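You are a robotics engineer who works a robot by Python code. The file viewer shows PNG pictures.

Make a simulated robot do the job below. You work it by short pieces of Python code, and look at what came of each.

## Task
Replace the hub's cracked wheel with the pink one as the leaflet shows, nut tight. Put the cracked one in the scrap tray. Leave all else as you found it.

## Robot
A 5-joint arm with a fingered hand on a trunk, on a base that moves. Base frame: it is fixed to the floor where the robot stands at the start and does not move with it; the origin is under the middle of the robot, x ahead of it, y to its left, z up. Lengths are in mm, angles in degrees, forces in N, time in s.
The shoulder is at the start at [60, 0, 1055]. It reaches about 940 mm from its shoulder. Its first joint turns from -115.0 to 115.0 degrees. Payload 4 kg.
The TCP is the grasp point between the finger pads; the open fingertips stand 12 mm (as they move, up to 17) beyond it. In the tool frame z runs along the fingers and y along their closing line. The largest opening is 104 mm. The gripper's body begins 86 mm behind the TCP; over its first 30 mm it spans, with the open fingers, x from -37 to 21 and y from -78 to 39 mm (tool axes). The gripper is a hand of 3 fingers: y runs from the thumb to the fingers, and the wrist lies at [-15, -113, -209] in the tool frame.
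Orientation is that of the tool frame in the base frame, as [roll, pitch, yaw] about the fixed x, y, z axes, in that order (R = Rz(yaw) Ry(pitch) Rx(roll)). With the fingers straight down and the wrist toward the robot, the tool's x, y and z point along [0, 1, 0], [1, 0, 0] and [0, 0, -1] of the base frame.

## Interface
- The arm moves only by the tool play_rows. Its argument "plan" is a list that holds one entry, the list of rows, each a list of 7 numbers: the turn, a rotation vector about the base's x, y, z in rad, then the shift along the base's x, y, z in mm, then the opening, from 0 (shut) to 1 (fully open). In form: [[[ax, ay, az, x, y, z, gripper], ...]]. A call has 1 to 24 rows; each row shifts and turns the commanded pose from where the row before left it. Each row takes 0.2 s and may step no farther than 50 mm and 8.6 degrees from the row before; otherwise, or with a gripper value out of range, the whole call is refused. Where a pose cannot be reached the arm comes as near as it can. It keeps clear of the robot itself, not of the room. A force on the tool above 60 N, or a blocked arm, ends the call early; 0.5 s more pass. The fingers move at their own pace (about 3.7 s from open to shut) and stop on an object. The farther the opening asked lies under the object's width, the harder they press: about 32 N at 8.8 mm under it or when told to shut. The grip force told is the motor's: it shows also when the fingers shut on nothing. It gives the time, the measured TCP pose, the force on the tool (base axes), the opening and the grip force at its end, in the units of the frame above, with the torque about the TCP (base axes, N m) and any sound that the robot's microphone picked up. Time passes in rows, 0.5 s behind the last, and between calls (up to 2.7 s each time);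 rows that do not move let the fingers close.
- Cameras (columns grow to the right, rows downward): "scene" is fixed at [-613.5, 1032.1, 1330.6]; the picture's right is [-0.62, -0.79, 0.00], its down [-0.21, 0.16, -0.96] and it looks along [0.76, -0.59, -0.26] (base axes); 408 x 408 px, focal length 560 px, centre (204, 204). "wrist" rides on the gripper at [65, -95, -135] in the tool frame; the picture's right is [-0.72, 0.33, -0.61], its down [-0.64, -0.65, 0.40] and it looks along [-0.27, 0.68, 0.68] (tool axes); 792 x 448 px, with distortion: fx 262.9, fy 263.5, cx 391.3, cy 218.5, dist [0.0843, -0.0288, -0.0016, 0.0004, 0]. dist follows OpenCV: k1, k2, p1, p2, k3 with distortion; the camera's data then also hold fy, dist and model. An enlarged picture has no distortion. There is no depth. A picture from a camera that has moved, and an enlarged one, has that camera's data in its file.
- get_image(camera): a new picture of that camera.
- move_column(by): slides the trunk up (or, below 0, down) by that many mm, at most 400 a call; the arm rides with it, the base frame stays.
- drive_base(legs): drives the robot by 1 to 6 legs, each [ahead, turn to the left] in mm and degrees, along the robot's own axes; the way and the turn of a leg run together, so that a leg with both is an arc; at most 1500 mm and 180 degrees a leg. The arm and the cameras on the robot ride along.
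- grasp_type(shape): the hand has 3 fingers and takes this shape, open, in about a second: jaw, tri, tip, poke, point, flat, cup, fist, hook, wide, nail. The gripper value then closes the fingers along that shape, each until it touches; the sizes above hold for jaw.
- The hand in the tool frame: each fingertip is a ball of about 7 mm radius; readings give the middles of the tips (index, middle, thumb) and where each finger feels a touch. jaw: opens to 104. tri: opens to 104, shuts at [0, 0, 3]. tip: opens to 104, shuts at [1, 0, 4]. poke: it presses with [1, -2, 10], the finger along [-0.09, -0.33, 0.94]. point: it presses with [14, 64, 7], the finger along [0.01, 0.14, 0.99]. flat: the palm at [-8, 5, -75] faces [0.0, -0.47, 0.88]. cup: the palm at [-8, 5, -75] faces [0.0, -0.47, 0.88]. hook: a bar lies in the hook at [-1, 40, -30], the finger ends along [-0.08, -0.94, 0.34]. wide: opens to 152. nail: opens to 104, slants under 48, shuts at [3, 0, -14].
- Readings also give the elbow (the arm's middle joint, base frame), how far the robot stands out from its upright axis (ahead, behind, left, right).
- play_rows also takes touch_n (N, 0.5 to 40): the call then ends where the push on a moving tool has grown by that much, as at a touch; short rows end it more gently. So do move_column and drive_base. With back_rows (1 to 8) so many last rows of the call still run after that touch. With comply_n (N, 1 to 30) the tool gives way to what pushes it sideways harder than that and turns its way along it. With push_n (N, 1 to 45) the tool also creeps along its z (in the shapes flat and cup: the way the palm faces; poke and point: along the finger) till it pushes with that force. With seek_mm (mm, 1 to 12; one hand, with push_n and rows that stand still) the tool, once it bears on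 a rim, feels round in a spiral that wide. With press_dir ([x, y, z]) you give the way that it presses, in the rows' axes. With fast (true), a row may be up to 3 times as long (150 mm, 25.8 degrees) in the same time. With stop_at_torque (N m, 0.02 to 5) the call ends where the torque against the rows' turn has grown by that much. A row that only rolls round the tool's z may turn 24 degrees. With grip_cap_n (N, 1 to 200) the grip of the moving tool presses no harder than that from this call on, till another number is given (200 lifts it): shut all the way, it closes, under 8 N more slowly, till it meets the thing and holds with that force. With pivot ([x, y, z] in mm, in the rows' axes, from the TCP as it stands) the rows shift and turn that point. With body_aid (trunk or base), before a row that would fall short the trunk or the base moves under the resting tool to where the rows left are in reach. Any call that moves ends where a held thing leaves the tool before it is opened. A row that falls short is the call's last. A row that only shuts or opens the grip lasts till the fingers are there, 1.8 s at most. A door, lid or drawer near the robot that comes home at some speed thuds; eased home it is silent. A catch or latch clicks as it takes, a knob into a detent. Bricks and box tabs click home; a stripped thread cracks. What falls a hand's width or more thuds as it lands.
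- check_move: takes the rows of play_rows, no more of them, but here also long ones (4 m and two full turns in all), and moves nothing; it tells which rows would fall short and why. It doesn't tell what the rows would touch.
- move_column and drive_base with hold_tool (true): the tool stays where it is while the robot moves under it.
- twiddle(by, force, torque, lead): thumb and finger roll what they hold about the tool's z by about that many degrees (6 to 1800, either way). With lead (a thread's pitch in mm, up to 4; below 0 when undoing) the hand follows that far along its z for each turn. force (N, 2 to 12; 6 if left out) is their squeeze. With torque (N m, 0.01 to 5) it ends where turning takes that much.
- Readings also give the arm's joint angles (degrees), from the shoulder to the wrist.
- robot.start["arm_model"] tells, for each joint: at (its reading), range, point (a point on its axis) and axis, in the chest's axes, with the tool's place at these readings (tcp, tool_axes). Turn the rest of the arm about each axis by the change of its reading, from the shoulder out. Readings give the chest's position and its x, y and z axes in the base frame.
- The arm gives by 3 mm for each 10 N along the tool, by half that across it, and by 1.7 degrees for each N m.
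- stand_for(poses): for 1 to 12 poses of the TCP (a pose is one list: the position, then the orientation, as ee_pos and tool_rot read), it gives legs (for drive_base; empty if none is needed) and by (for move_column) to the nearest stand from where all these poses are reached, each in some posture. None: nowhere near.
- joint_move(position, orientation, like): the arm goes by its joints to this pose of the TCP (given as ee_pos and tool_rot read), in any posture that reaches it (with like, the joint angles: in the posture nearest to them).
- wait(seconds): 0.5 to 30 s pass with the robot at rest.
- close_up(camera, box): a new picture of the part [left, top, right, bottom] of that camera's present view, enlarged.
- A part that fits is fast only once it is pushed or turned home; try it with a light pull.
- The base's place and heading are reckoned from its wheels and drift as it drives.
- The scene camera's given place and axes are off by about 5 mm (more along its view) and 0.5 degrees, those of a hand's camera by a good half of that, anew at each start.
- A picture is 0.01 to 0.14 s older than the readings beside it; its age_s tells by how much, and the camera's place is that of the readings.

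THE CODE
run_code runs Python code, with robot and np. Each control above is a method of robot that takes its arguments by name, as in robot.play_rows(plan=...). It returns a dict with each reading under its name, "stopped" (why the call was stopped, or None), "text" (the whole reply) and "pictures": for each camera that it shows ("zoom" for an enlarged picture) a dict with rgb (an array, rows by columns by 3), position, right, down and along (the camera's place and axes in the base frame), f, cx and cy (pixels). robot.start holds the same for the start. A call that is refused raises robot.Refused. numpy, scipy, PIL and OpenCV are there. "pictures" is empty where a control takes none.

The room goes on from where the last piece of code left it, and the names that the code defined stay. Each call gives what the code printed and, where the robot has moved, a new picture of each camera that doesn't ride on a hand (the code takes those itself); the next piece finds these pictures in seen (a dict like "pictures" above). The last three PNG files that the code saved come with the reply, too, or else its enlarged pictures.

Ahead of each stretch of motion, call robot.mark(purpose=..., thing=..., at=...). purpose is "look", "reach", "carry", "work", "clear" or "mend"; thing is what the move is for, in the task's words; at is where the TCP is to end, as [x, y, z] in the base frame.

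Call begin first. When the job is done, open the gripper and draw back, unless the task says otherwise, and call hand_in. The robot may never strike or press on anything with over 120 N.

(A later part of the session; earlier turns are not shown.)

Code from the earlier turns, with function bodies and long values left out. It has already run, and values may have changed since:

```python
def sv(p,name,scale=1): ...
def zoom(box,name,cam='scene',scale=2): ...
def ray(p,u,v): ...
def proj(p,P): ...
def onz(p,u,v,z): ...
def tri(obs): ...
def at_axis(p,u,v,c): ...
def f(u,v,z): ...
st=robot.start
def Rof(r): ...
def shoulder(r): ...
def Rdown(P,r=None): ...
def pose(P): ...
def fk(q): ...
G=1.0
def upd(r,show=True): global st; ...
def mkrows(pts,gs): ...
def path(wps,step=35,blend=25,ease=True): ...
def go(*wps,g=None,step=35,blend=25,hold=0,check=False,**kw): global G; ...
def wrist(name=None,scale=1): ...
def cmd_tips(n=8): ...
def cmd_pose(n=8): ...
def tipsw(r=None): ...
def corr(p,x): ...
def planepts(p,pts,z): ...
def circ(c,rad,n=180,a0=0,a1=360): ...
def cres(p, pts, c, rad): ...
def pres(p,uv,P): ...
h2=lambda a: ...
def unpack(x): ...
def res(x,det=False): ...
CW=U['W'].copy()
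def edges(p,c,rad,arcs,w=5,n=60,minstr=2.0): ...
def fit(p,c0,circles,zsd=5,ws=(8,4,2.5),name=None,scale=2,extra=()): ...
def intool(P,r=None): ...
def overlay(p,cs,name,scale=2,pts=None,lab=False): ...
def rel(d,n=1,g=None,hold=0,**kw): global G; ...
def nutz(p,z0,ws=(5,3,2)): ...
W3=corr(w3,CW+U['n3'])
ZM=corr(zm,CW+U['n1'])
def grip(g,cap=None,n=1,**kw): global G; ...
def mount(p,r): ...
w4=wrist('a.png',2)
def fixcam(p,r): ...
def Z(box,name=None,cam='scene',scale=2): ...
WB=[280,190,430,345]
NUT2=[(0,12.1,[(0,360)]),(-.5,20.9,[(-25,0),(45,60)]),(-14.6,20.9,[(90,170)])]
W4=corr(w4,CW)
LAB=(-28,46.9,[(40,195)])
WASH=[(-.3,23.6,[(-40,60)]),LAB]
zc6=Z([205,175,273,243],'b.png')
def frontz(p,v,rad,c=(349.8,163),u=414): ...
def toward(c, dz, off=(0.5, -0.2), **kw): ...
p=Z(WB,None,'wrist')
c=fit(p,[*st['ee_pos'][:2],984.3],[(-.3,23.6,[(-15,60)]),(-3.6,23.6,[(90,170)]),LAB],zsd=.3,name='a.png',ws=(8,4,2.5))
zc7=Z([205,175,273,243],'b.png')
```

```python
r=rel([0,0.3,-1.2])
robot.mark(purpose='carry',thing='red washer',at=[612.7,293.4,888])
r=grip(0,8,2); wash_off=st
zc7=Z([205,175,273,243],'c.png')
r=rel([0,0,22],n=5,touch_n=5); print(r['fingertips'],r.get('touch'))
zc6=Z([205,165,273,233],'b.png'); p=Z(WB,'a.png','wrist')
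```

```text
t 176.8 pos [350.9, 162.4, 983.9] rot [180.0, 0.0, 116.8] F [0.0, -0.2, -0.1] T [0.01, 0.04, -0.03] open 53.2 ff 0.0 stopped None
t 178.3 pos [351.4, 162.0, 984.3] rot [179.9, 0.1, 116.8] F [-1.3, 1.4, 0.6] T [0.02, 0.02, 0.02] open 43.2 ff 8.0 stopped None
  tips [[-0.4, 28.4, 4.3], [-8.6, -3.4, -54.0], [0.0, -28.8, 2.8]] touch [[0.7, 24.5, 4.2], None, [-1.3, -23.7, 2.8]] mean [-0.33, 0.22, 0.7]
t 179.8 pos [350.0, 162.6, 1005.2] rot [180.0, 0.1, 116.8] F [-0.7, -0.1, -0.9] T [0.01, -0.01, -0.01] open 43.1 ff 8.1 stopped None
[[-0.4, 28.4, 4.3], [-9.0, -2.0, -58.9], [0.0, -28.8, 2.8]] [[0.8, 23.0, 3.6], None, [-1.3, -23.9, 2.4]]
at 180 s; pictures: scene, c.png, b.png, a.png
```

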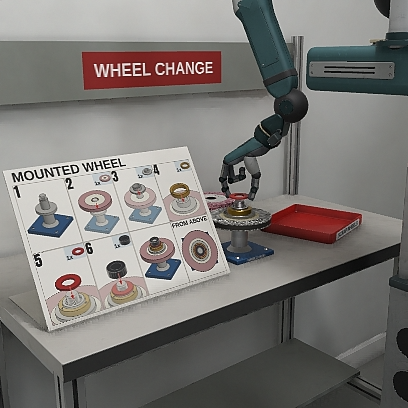

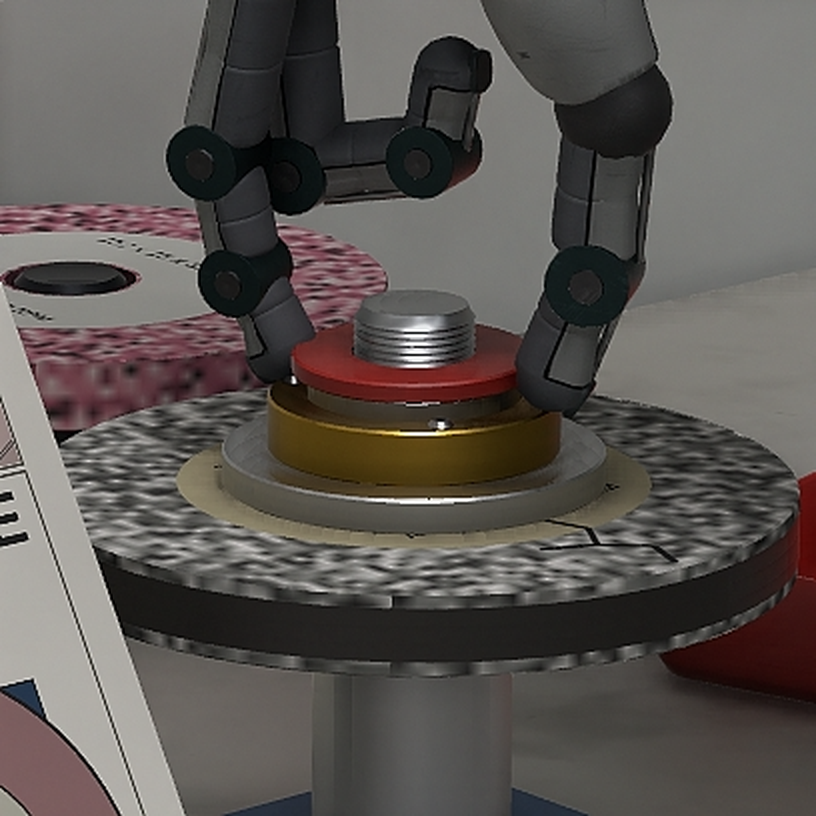

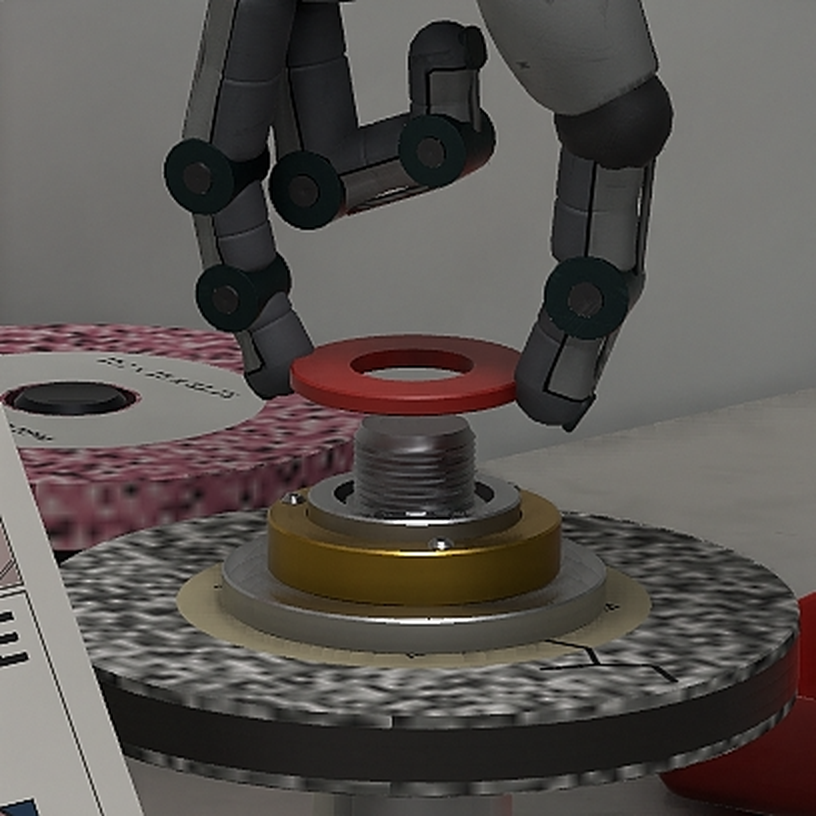

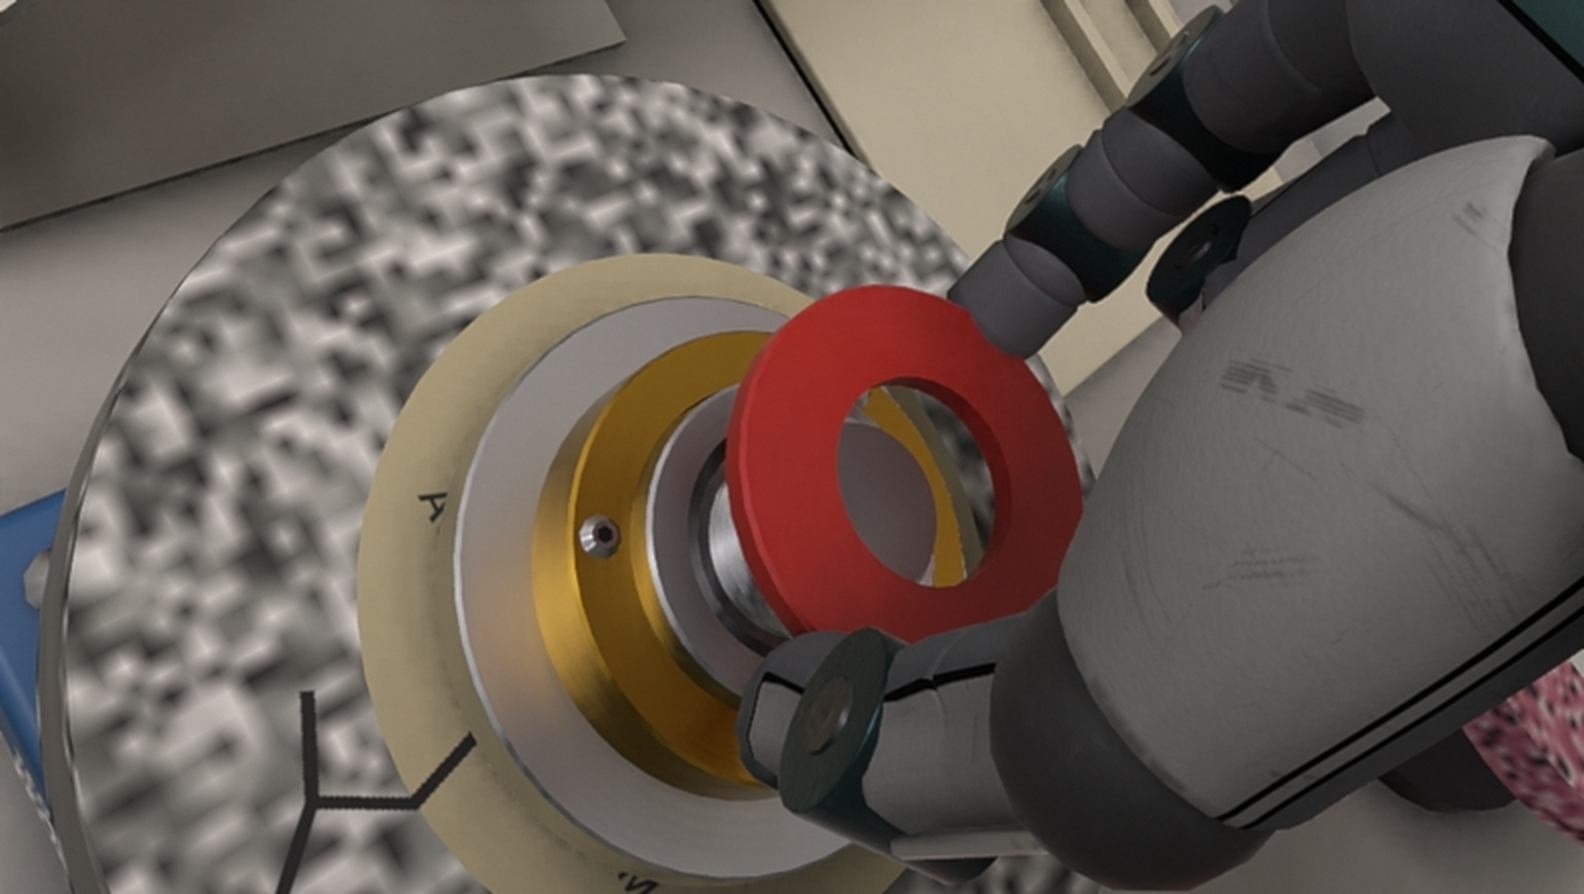

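```python
WASH2=[(0,12.4,[(0,360)]),(-.3,23.5,[(-25,0),(50,80)]),(-3.7,23.6,[(100,170)])]
cw=fit(p,np.array(st['ee_pos'])+[0,0,-1.3],WASH2,zsd=.3); wash_t=intool(cw)
r=go([440,150,1015],[570,200,970],[612.7,293.4,925],[612.7,293.4,899],blend=30)
p=Z(WB,None,'wrist'); cw=fit(p,Rof(st).apply(wash_t)+st['ee_pos'],WASH2,zsd=.3)
c=fit(p,[612.7,293.4,882.3],[(-15.4,20.9,[(90,190)])],zsd=.1,ws=(14,6,3),name='a.png',extra=[(0,20.5),(0,12.1)])
```

```text
fit [ 350.38  163.49 1003.75] tool [0.62 0.74 1.44] med [(57, -0.11, 0.11), (9, 0.17, 0.17), (7, 0.31, 0.31)]
t 182.7 pos [614.1, 291.4, 899.6] rot [-179.8, 0.1, 116.6] F [0.1, -0.2, -0.3] T [0.0, -0.01, 0.01] open 42.0 ff 8.2 stopped None
fit [614.15 292.76 898.  ] tool [1.19 0.66 1.59] med [(60, -0.14, 0.14), (9, 0.17, 0.17), (8, 0.33, 0.33)]
fit [611.83 292.36 882.3 ] tool [ 1.9  -1.54 17.3 ] med [(16, -0.01, 0.06)]
at 183 s; pictures: scene, a.png
```

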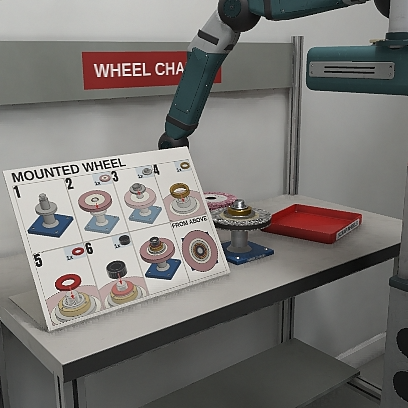

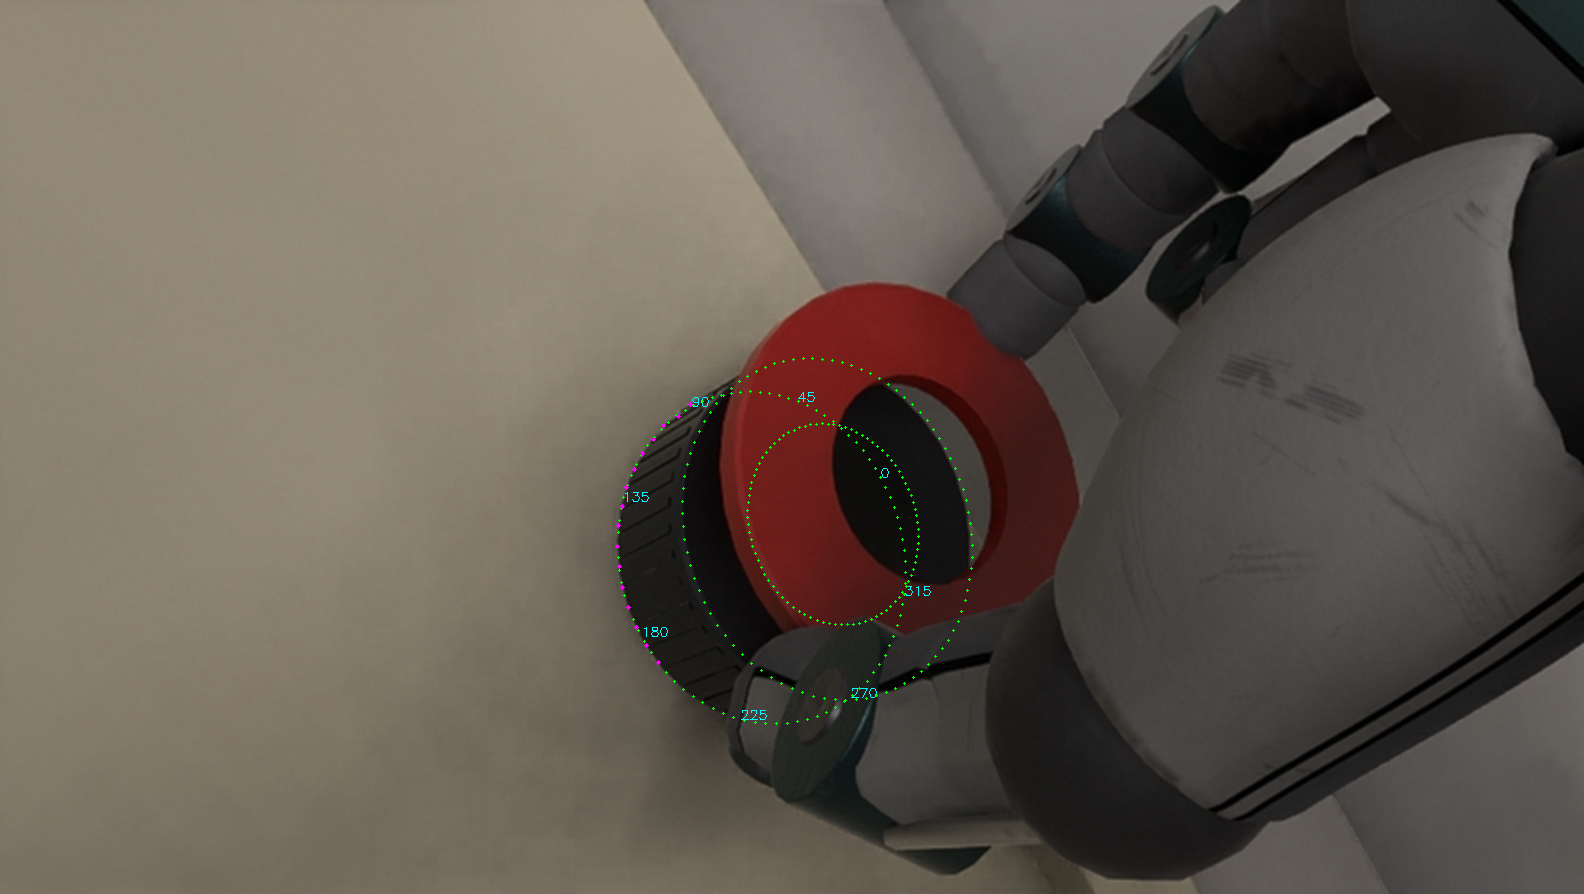

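```python
def down(dxy,free,touch,tn=2.5,ts=1.5,**kw):
    P=np.array(st['ee_pos']);d=np.array([dxy[0],dxy[1],0.]);rv=(Rdown(P+d)*Rdown(P).inv()).as_rotvec()
    n=max(1,int(np.ceil(free/4.5)));m=int(np.ceil(touch/ts))
    rows=[[float(x) for x in (*(rv/n),d[0]/n,d[1]/n,-free/n,G)]]*n+[[0,0,0,0,0,-touch/m,G]]*m
    return upd(robot.play_rows(plan=[rows],touch_n=tn,**kw))
r=down((c-cw)[:2],8,8)
assert r['stopped'] and r['ee_pos'][2]<890.5
robot.mark(purpose='clear',thing='red washer',at=[612,292,920])
r=grip(0.64); wash_put=st
p=Z(WB,None,'wrist'); WASHP=fit(p,[*st['ee_pos'][:2],886.3],WASH2,zsd=.3,name='c.png',ws=(12,5,2.5))
robot.mark(purpose='reach',thing='brass ring',at=[349.8,163,974.5])
r=go([612.5,292.5,920],[570,200,975],[440,150,1022],[350.2,162.6,1022],[350.2,162.6,990],blend=30)
LB=lambda z:(956.35-z,46.9,[(40,195)])
p=Z(WB,None,'wrist'); c=fit(p,[349.8,163.5,975],[LB(975),(-.3,28.3,[(-40,20),(45,85)])],zsd=.1,name='a.png',ws=(12,5,2.5),extra=[(4,20.7),(4,15.7),(0,21.5),(18,10.5)])
zc6=Z([205,175,273,243],'b.png');print(proj(zc6,tipsw())*2,st['fingertips'])
```

```text
t 185.0 pos [610.7, 292.8, 887.2] rot [-179.9, 0.1, 116.6] F [-0.5, -0.8, 1.1] T [0.0, 0.03, -0.01] open 42.4 ff 7.7 stopped stopped in row 8: the force on the tool changed by as much as was asked; the commanded pose now lies on the row's line, as far along as the tool got
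t 186.2 pos [610.7, 292.9, 886.7] rot [-179.9, 0.1, 116.6] F [0.0, -0.6, -0.1] T [0.0, -0.01, 0.01] open 66.5 ff 0.1 stopped None
  tips [[-0.1, 40.0, 3.8], [-9.3, -3.5, -47.8], [-0.4, -41.7, 2.9]] touch None mean [0.06, 0.07, 0.39]
fit [610.94 293.85 886.12] tool [0.74 0.64 0.58] med [(56, -0.2, 0.2), (9, 0.08, 0.08), (11, 0.23, 0.23)]
t 189.2 pos [349.8, 161.4, 989.8] rot [179.6, 0.0, 116.8] F [-0.6, -0.1, 0.4] T [-0.01, 0.0, -0.01] open 66.1 ff 0.0 stopped None
fit [350.28 163.19 975.02] tool [ 1.38  1.14 14.78] med [(23, -0.01, 0.07), (16, 0.1, 0.21)]
[[234.   314.53]
 [457.46  73.36]
 [620.14 353.76]] [[-0.1, 40.0, 3.8], [-9.3, -3.5, -47.8], [-0.4, -41.7, 2.9]]
at 189 s; pictures: scene, c.png, a.png, b.png
```

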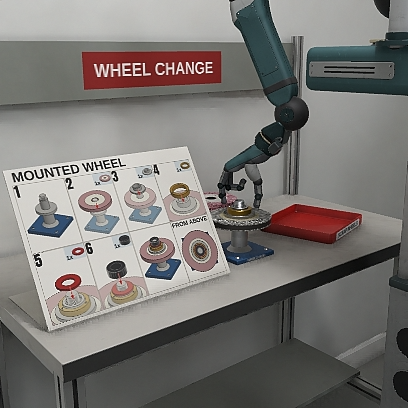

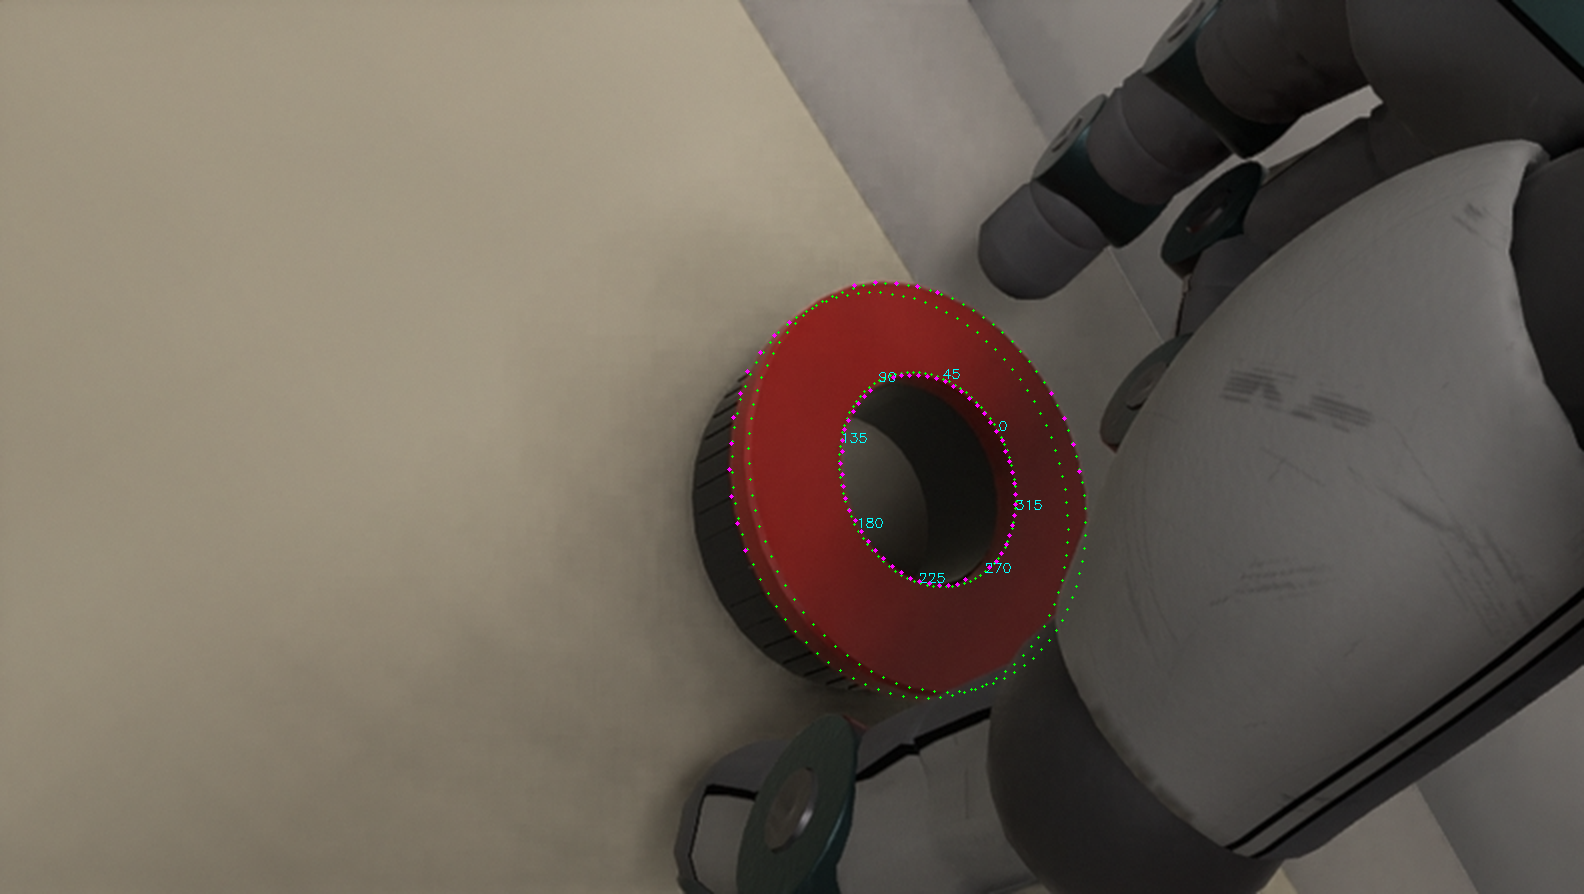

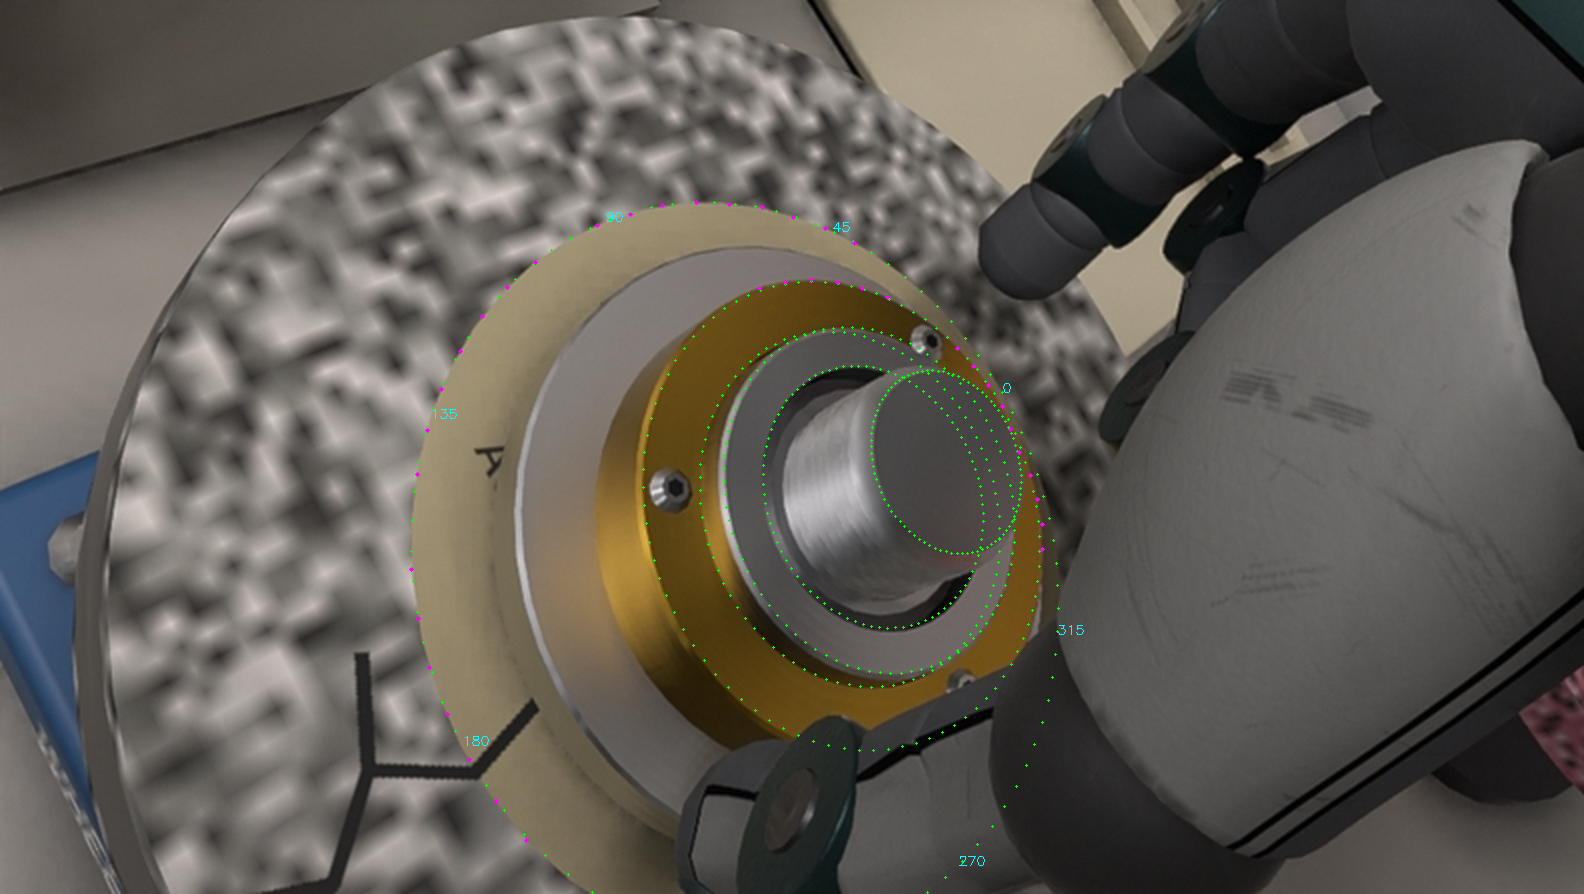

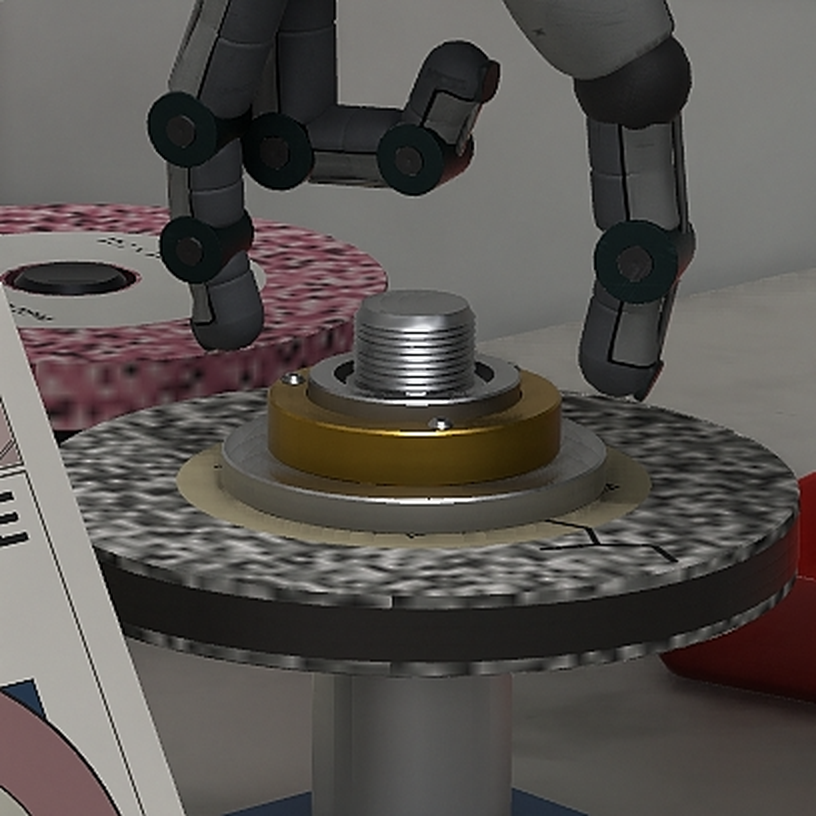

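```python
r=toward(c,-14.6,off=(0.7,0.0),n=2,g=0.60)
robot.mark(purpose='carry',thing='brass ring',at=[612,214,884])
r=grip(0,12,2); brass_off=st
zc7=Z([205,175,273,243],'c.png')
p=Z(WB,None,'wrist'); c=fit(p,[349.8,163.5,975],[LB(975),(-.3,28.3,[(-40,0),(50,85)])],zsd=.1,ws=(12,5,2.5))
r=rel([0,0,18],n=4,touch_n=6)
if not r['stopped']: r=rel([0,0,22],n=2)
print(r['fingertips'],r.get('touch'))
zc6=Z([205,165,273,233],'b.png'); p=Z(WB,'a.png','wrist')
```

```text
move [  0.8    1.17 -14.6 ]
t 190.1 pos [350.8, 164.6, 975.9] rot [179.7, 0.1, 116.9] F [-1.3, 0.8, -0.5] T [-0.01, 0.01, 0.01] open 61.7 ff 0.0 stopped None
t 191.6 pos [350.9, 164.6, 975.8] rot [179.7, 0.0, 116.9] F [0.7, 0.0, 1.0] T [0.03, 0.03, 0.0] open 51.0 ff 12.3 stopped None
  tips [[-0.2, 31.7, 4.6], [-8.6, -3.5, -55.5], [0.2, -34.3, 3.1]] touch [[1.7, 27.8, 4.2], None, [0.3, -29.7, 3.8]] mean [0.24, 0.23, 0.38]
fit [350.68 164.48 975.01] tool [-0.01 -0.25  0.79] med [(25, -0.02, 0.06), (2, 0.26, 0.27)]
t 192.7 pos [349.9, 164.3, 993.5] rot [179.6, 0.1, 116.9] F [0.5, -0.5, -1.9] T [0.0, -0.01, -0.02] open 50.4 ff 12.0 stopped None
t 193.5 pos [351.4, 163.2, 1015.9] rot [179.8, 0.1, 116.8] F [0.7, -0.2, -1.2] T [0.0, 0.03, 0.03] open 50.4 ff 12.1 stopped None
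[[-0.2, 31.7, 4.6], [-9.1, -3.9, -58.4], [0.1, -35.3, 2.8]] [[-0.2, 27.3, 3.7], None, [-0.7, -28.6, 3.6]]
at 194 s; pictures: scene, c.png, b.png, a.png
```

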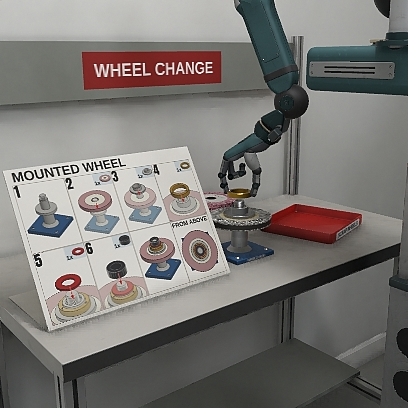

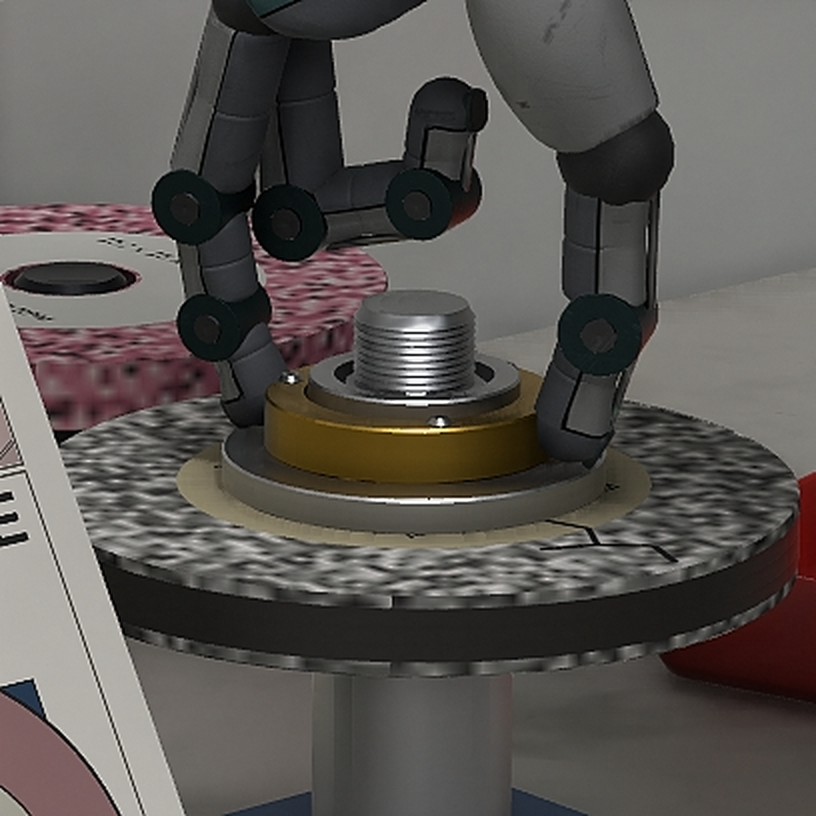

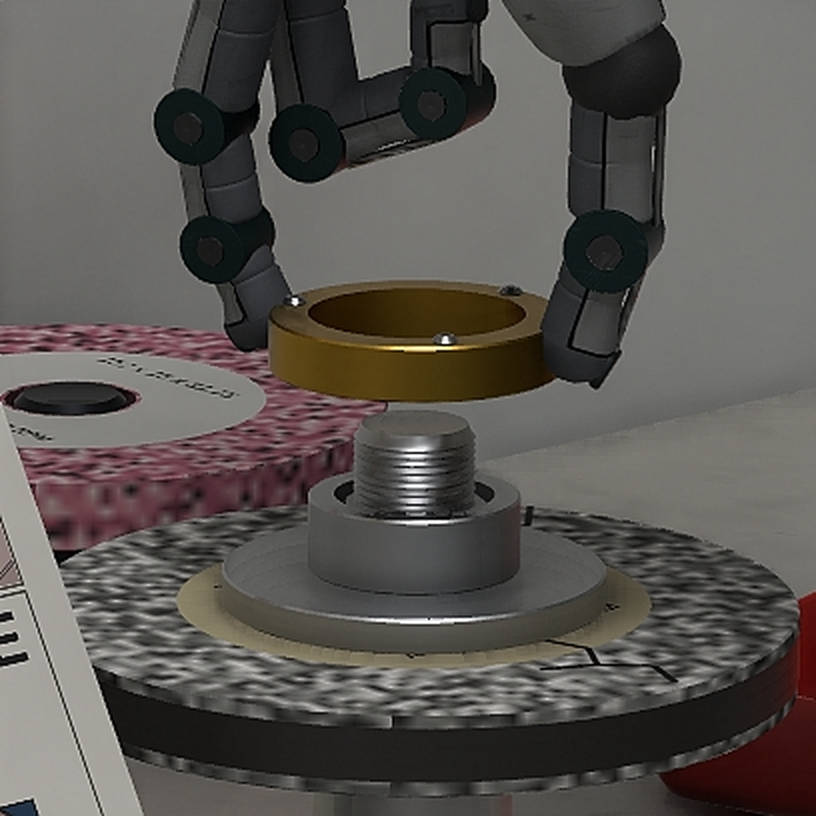

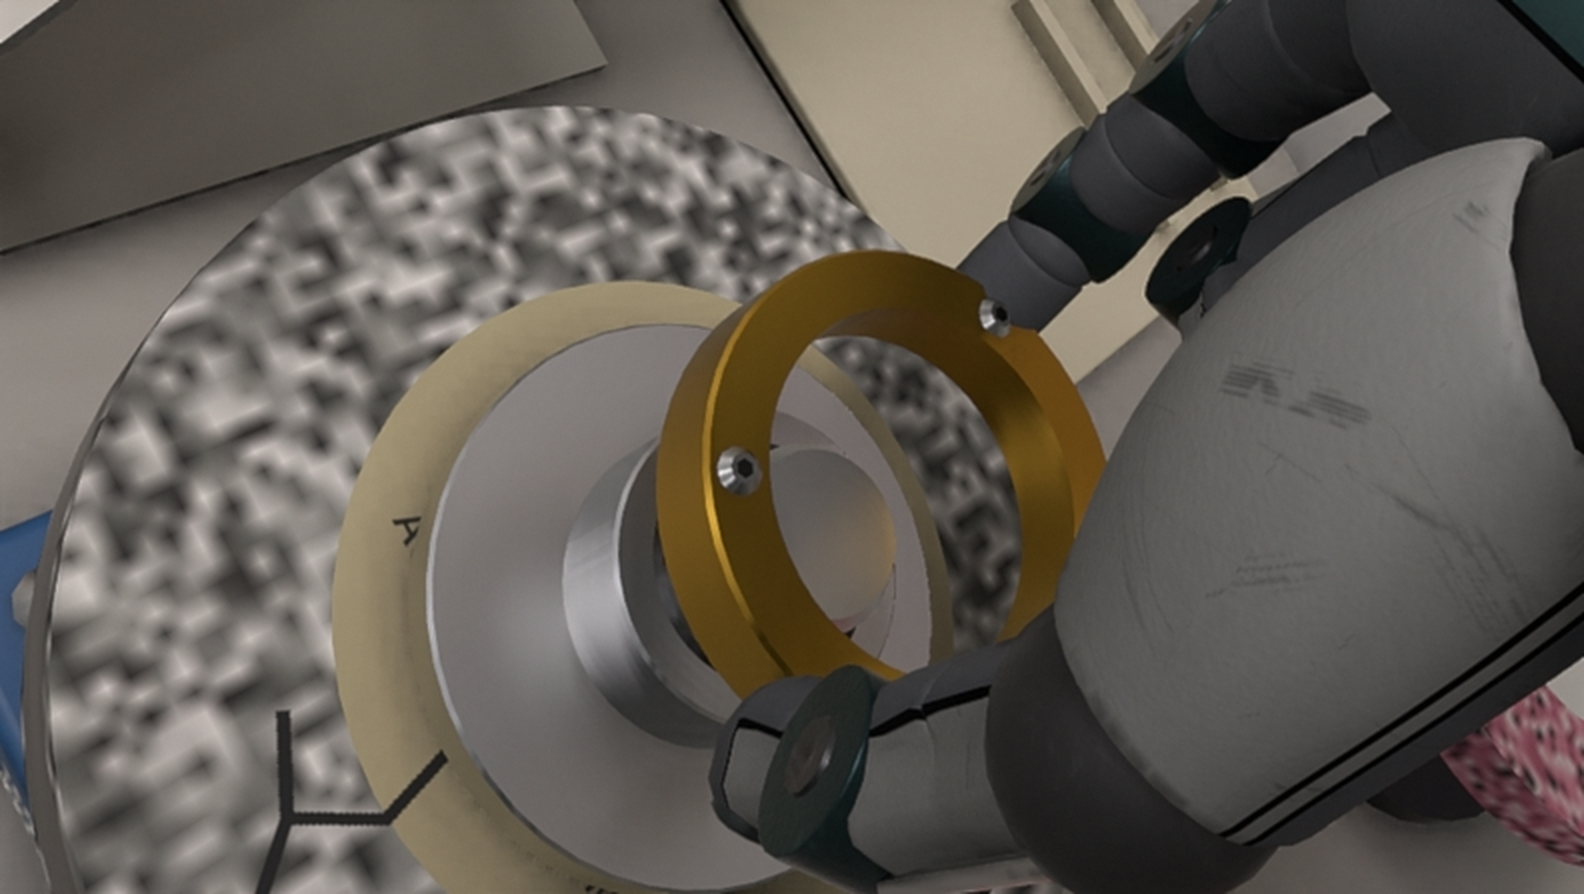

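```python
BR=[(0,21.5,[(95,195)]),(-11.3,21.5,[(-40,70)]),(-11,28.5,[(100,180)]),(-.3,28.3,[(50,80),(-15,5)])]
cb=fit(p,np.array(st['ee_pos'])+[0,0,-.3],BR,zsd=.3,name='b.png',ws=(12,5,2.5)); brass_t=intool(cb)
r=go([440,155,1018],[612.5,214.5,945],[612.5,214.5,892],blend=35)
r=down((0,0),4,9)
assert r['stopped']
robot.mark(purpose='clear',thing='brass ring',at=[612,214,920])
r=grip(0.63); brass_put=st
p=Z(WB,None,'wrist'); BRASSP=fit(p,[*st['ee_pos'][:2],st['ee_pos'][2]-.3],BR,zsd=.5,name='c.png',ws=(12,5,2.5))
robot.mark(purpose='reach',thing='flange',at=[349.8,163,976])
r=go([612.5,214.5,945],[440,155,1022],[350.2,163,1022],[350.2,163,990],blend=30)
FL=[(0,15.9,[(60,130),(215,275)]),(-15.7,37.3,[(30,100)])]
p=Z(WB,None,'wrist'); c=fit(p,[349.8,163.5,979],[LB(979)]+FL,zsd=.1,name='a.png',ws=(12,5,2.5),extra=[(0,20.7),(14,10.5)])
```

```text
fit [ 350.91  163.55 1016.06] tool [ 0.53 -0.28 -0.17] med [(15, -0.11, 0.11), (18, 0.15, 0.16), (11, 0.35, 0.35), (8, -0.07, 0.1)]
t 196.2 pos [612.1, 214.4, 890.6] rot [-179.9, 0.0, 109.9] F [-0.1, -0.1, -1.3] T [0.03, 0.0, 0.01] open 50.7 ff 11.9 stopped None
t 197.7 pos [612.4, 214.5, 884.5] rot [-180.0, 0.0, 109.9] F [-0.2, 0.6, 0.0] T [0.0, -0.03, -0.02] open 50.2 ff 11.8 stopped stopped in row 5: the force on the tool changed by as much as was asked; the commanded pose now lies on the row's line, as far along as the tool got
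t 198.8 pos [612.3, 214.6, 884.4] rot [-179.9, 0.0, 109.9] F [-0.1, -0.6, 0.4] T [0.02, -0.04, -0.03] open 65.8 ff 0.0 stopped None
  tips [[-0.5, 40.3, 4.0], [-9.1, -4.6, -49.1], [-0.6, -41.8, 2.9]] touch None mean [0.02, -0.04, 0.05]
fit [611.   215.16 885.57] tool [ 0.97 -1.03 -1.16] med [(16, -0.09, 0.09), (18, 0.16, 0.18), (13, 0.28, 0.28), (8, -0.04, 0.14)]
t 201.8 pos [350.1, 165.6, 990.2] rot [179.9, 0.1, 117.2] F [0.5, -0.4, 1.1] T [-0.02, -0.01, -0.02] open 66.2 ff 0.1 stopped None
fit [351.03 164.46 979.01] tool [-1.42  0.29 11.19] med [(24, -0.01, 0.07), (21, -0.02, 0.09), (9, 0.15, 0.15)]
at 202 s; pictures: scene, b.png, c.png, a.png
```

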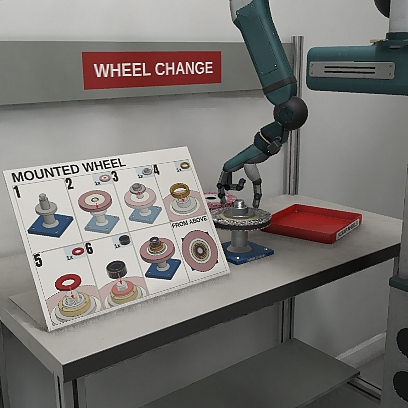

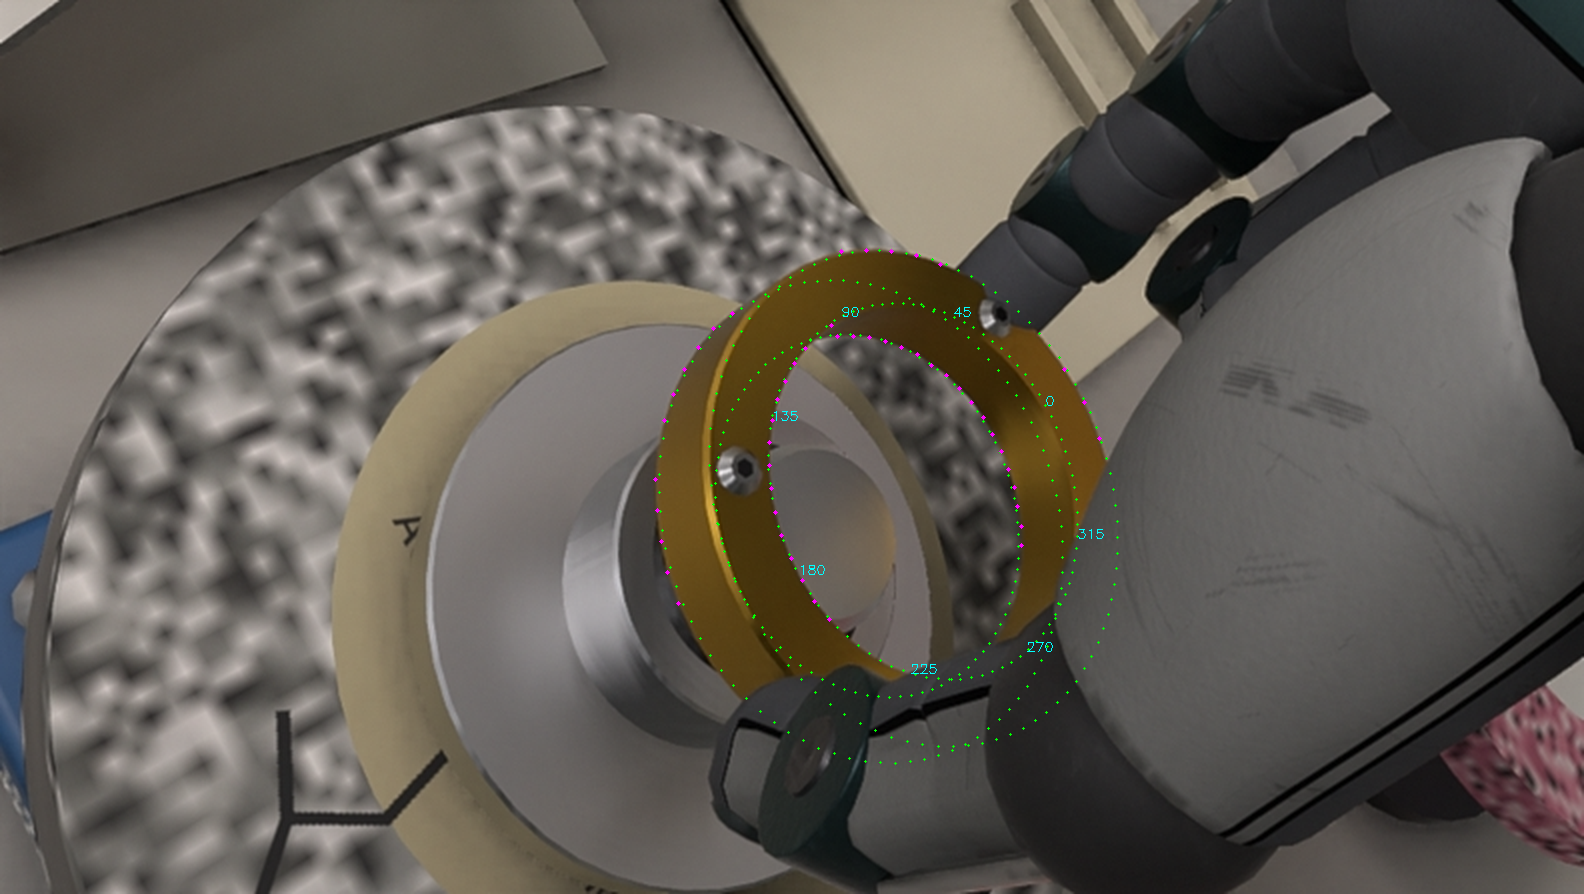

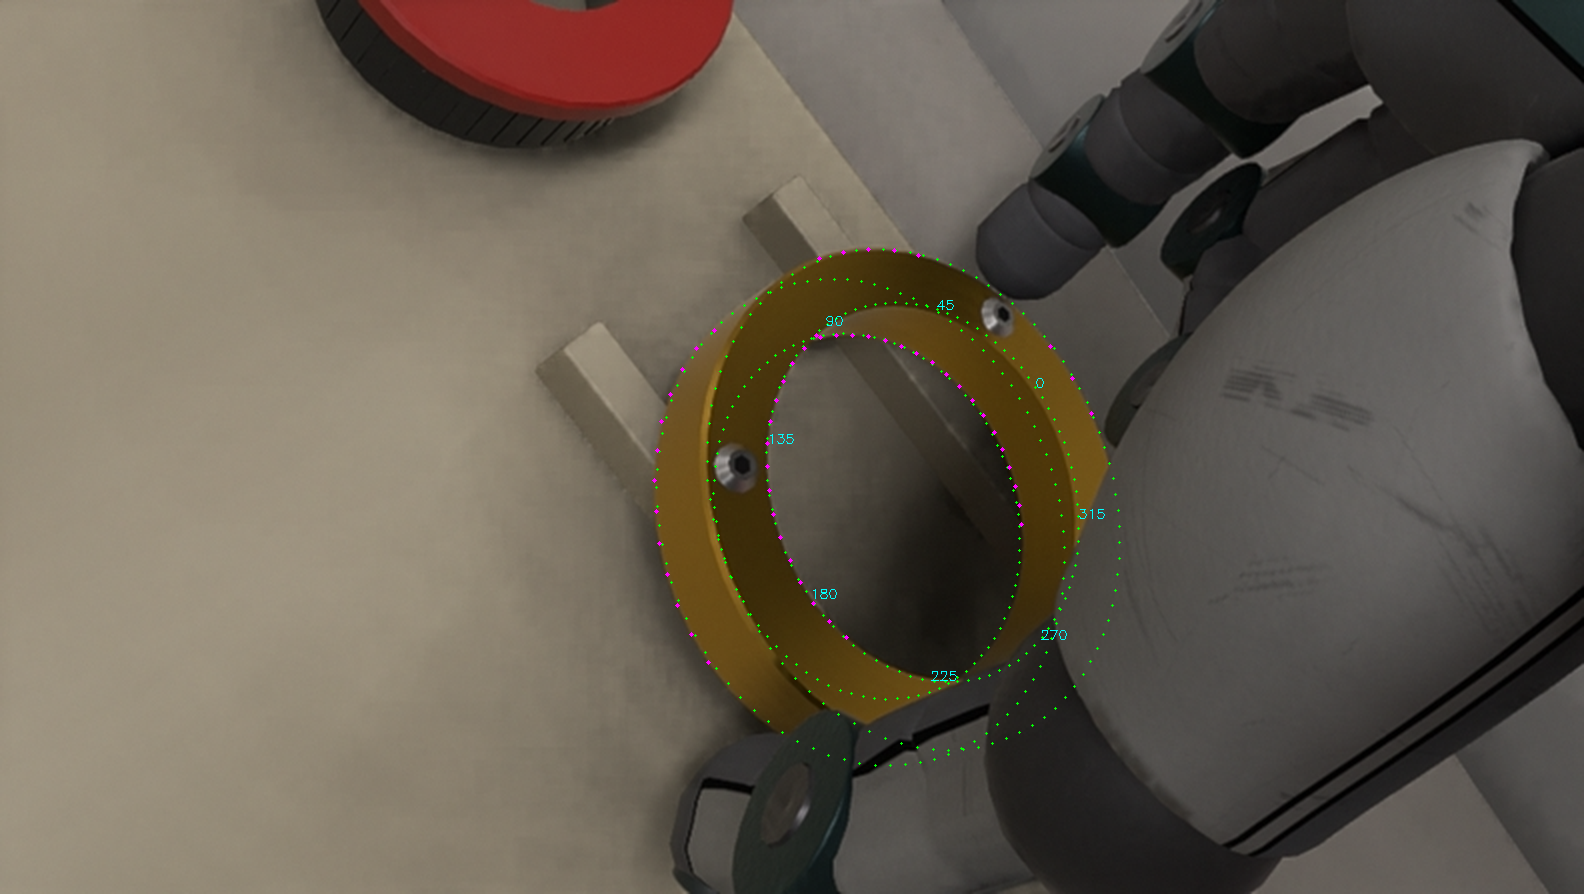

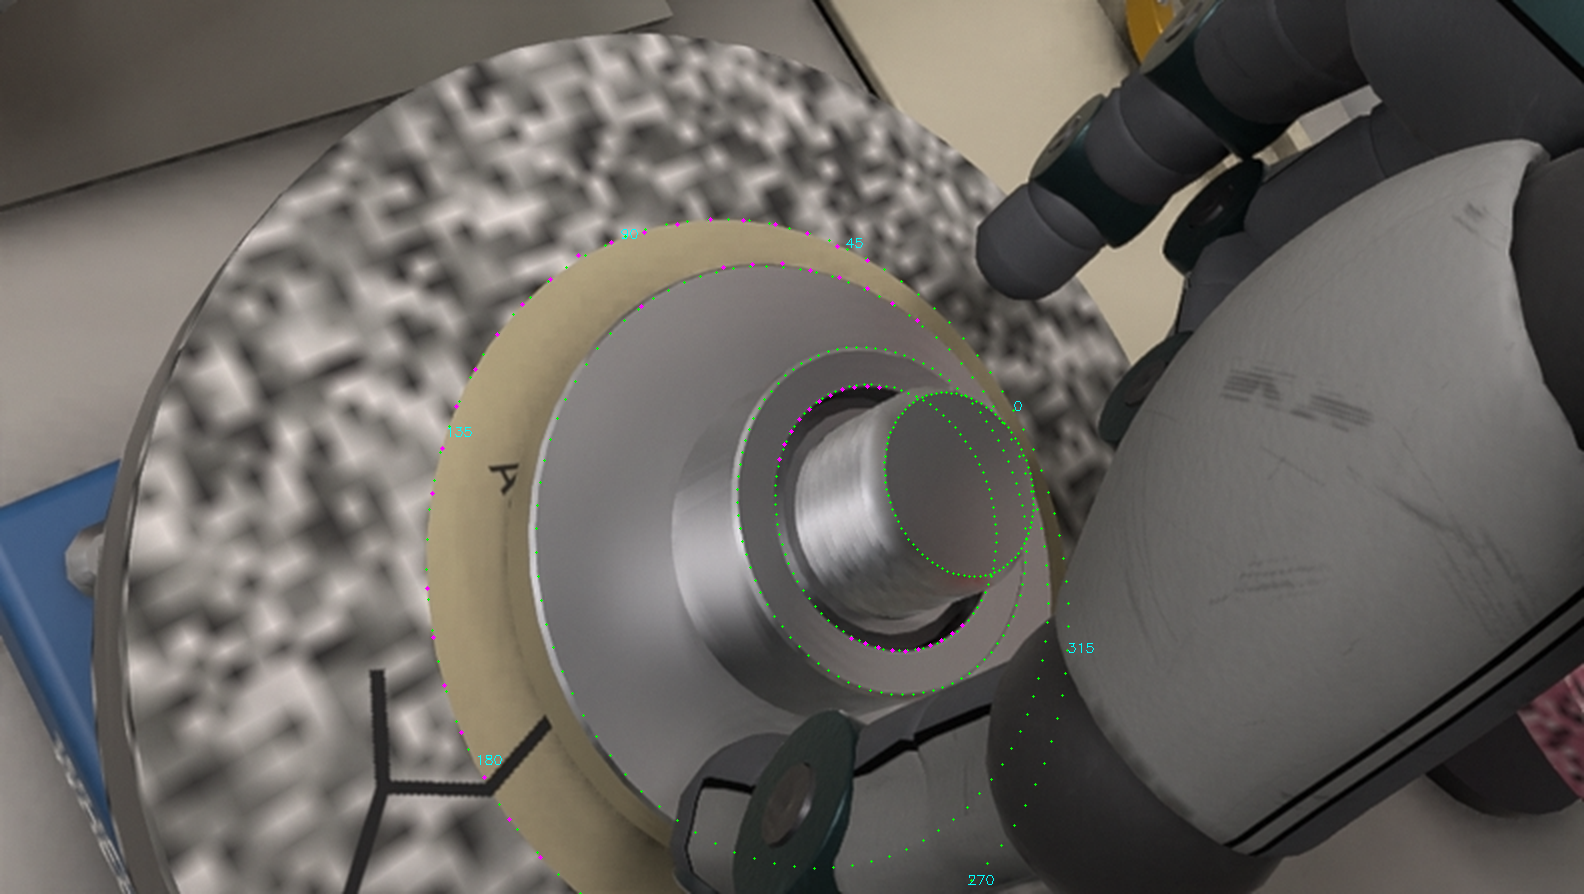

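```python
r=toward(c,-13.5,off=(0.5,0.0),n=3,g=0.46)
robot.mark(purpose='carry',thing='flange',at=[545,190,886])
r=grip(0,16,2); fl_off=st
p=Z(WB,None,'wrist'); c=fit(p,[349.8,163.5,979],[LB(979)]+FL,zsd=.1,ws=(12,5,2.5))
r=rel([0,0,22],n=5,touch_n=10)
if not r['stopped']: r=rel([0,0,25],n=2)
print(r['fingertips'],r.get('touch'))
zc6=Z([205,165,273,233],'b.png'); p=Z(WB,'a.png','wrist')
```

```text
move [  1.16  -1.58 -13.5 ]
t 202.9 pos [351.5, 162.4, 977.6] rot [180.0, 0.0, 116.7] F [0.8, 0.5, -0.7] T [0.01, -0.01, 0.02] open 46.2 ff 0.0 stopped None
t 204.2 pos [351.6, 162.2, 977.5] rot [180.0, 0.0, 116.7] F [0.5, -0.4, -0.2] T [0.03, 0.0, -0.02] open 35.0 ff 15.7 stopped None
  tips [[0.8, 22.9, 3.3], [-9.1, -3.0, -53.6], [-0.3, -26.7, 3.2]] touch [[1.6, 19.2, 4.2], None, [0.7, -22.2, 2.8]] mean [0.54, 0.12, -0.12]
fit [351.6  163.06 979.05] tool [ 0.76  0.39 -1.55] med [(22, 0.06, 0.07), (17, -0.13, 0.21), (8, 0.25, 0.28)]
t 205.6 pos [351.5, 161.7, 997.9] rot [180.0, 0.1, 116.7] F [0.2, 0.4, -3.0] T [-0.01, 0.01, 0.01] open 34.6 ff 15.9 stopped None
t 206.6 pos [349.5, 161.7, 1022.7] rot [180.0, 0.1, 116.7] F [0.2, -1.0, -3.0] T [-0.03, 0.0, -0.02] open 34.6 ff 15.7 stopped None
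[[0.8, 22.9, 3.3], [-9.3, -3.0, -58.0], [-0.3, -26.7, 3.2]] [[1.7, 19.2, 4.0], None, [-0.6, -22.5, 2.4]]
at 207 s; pictures: scene, b.png, a.png
```

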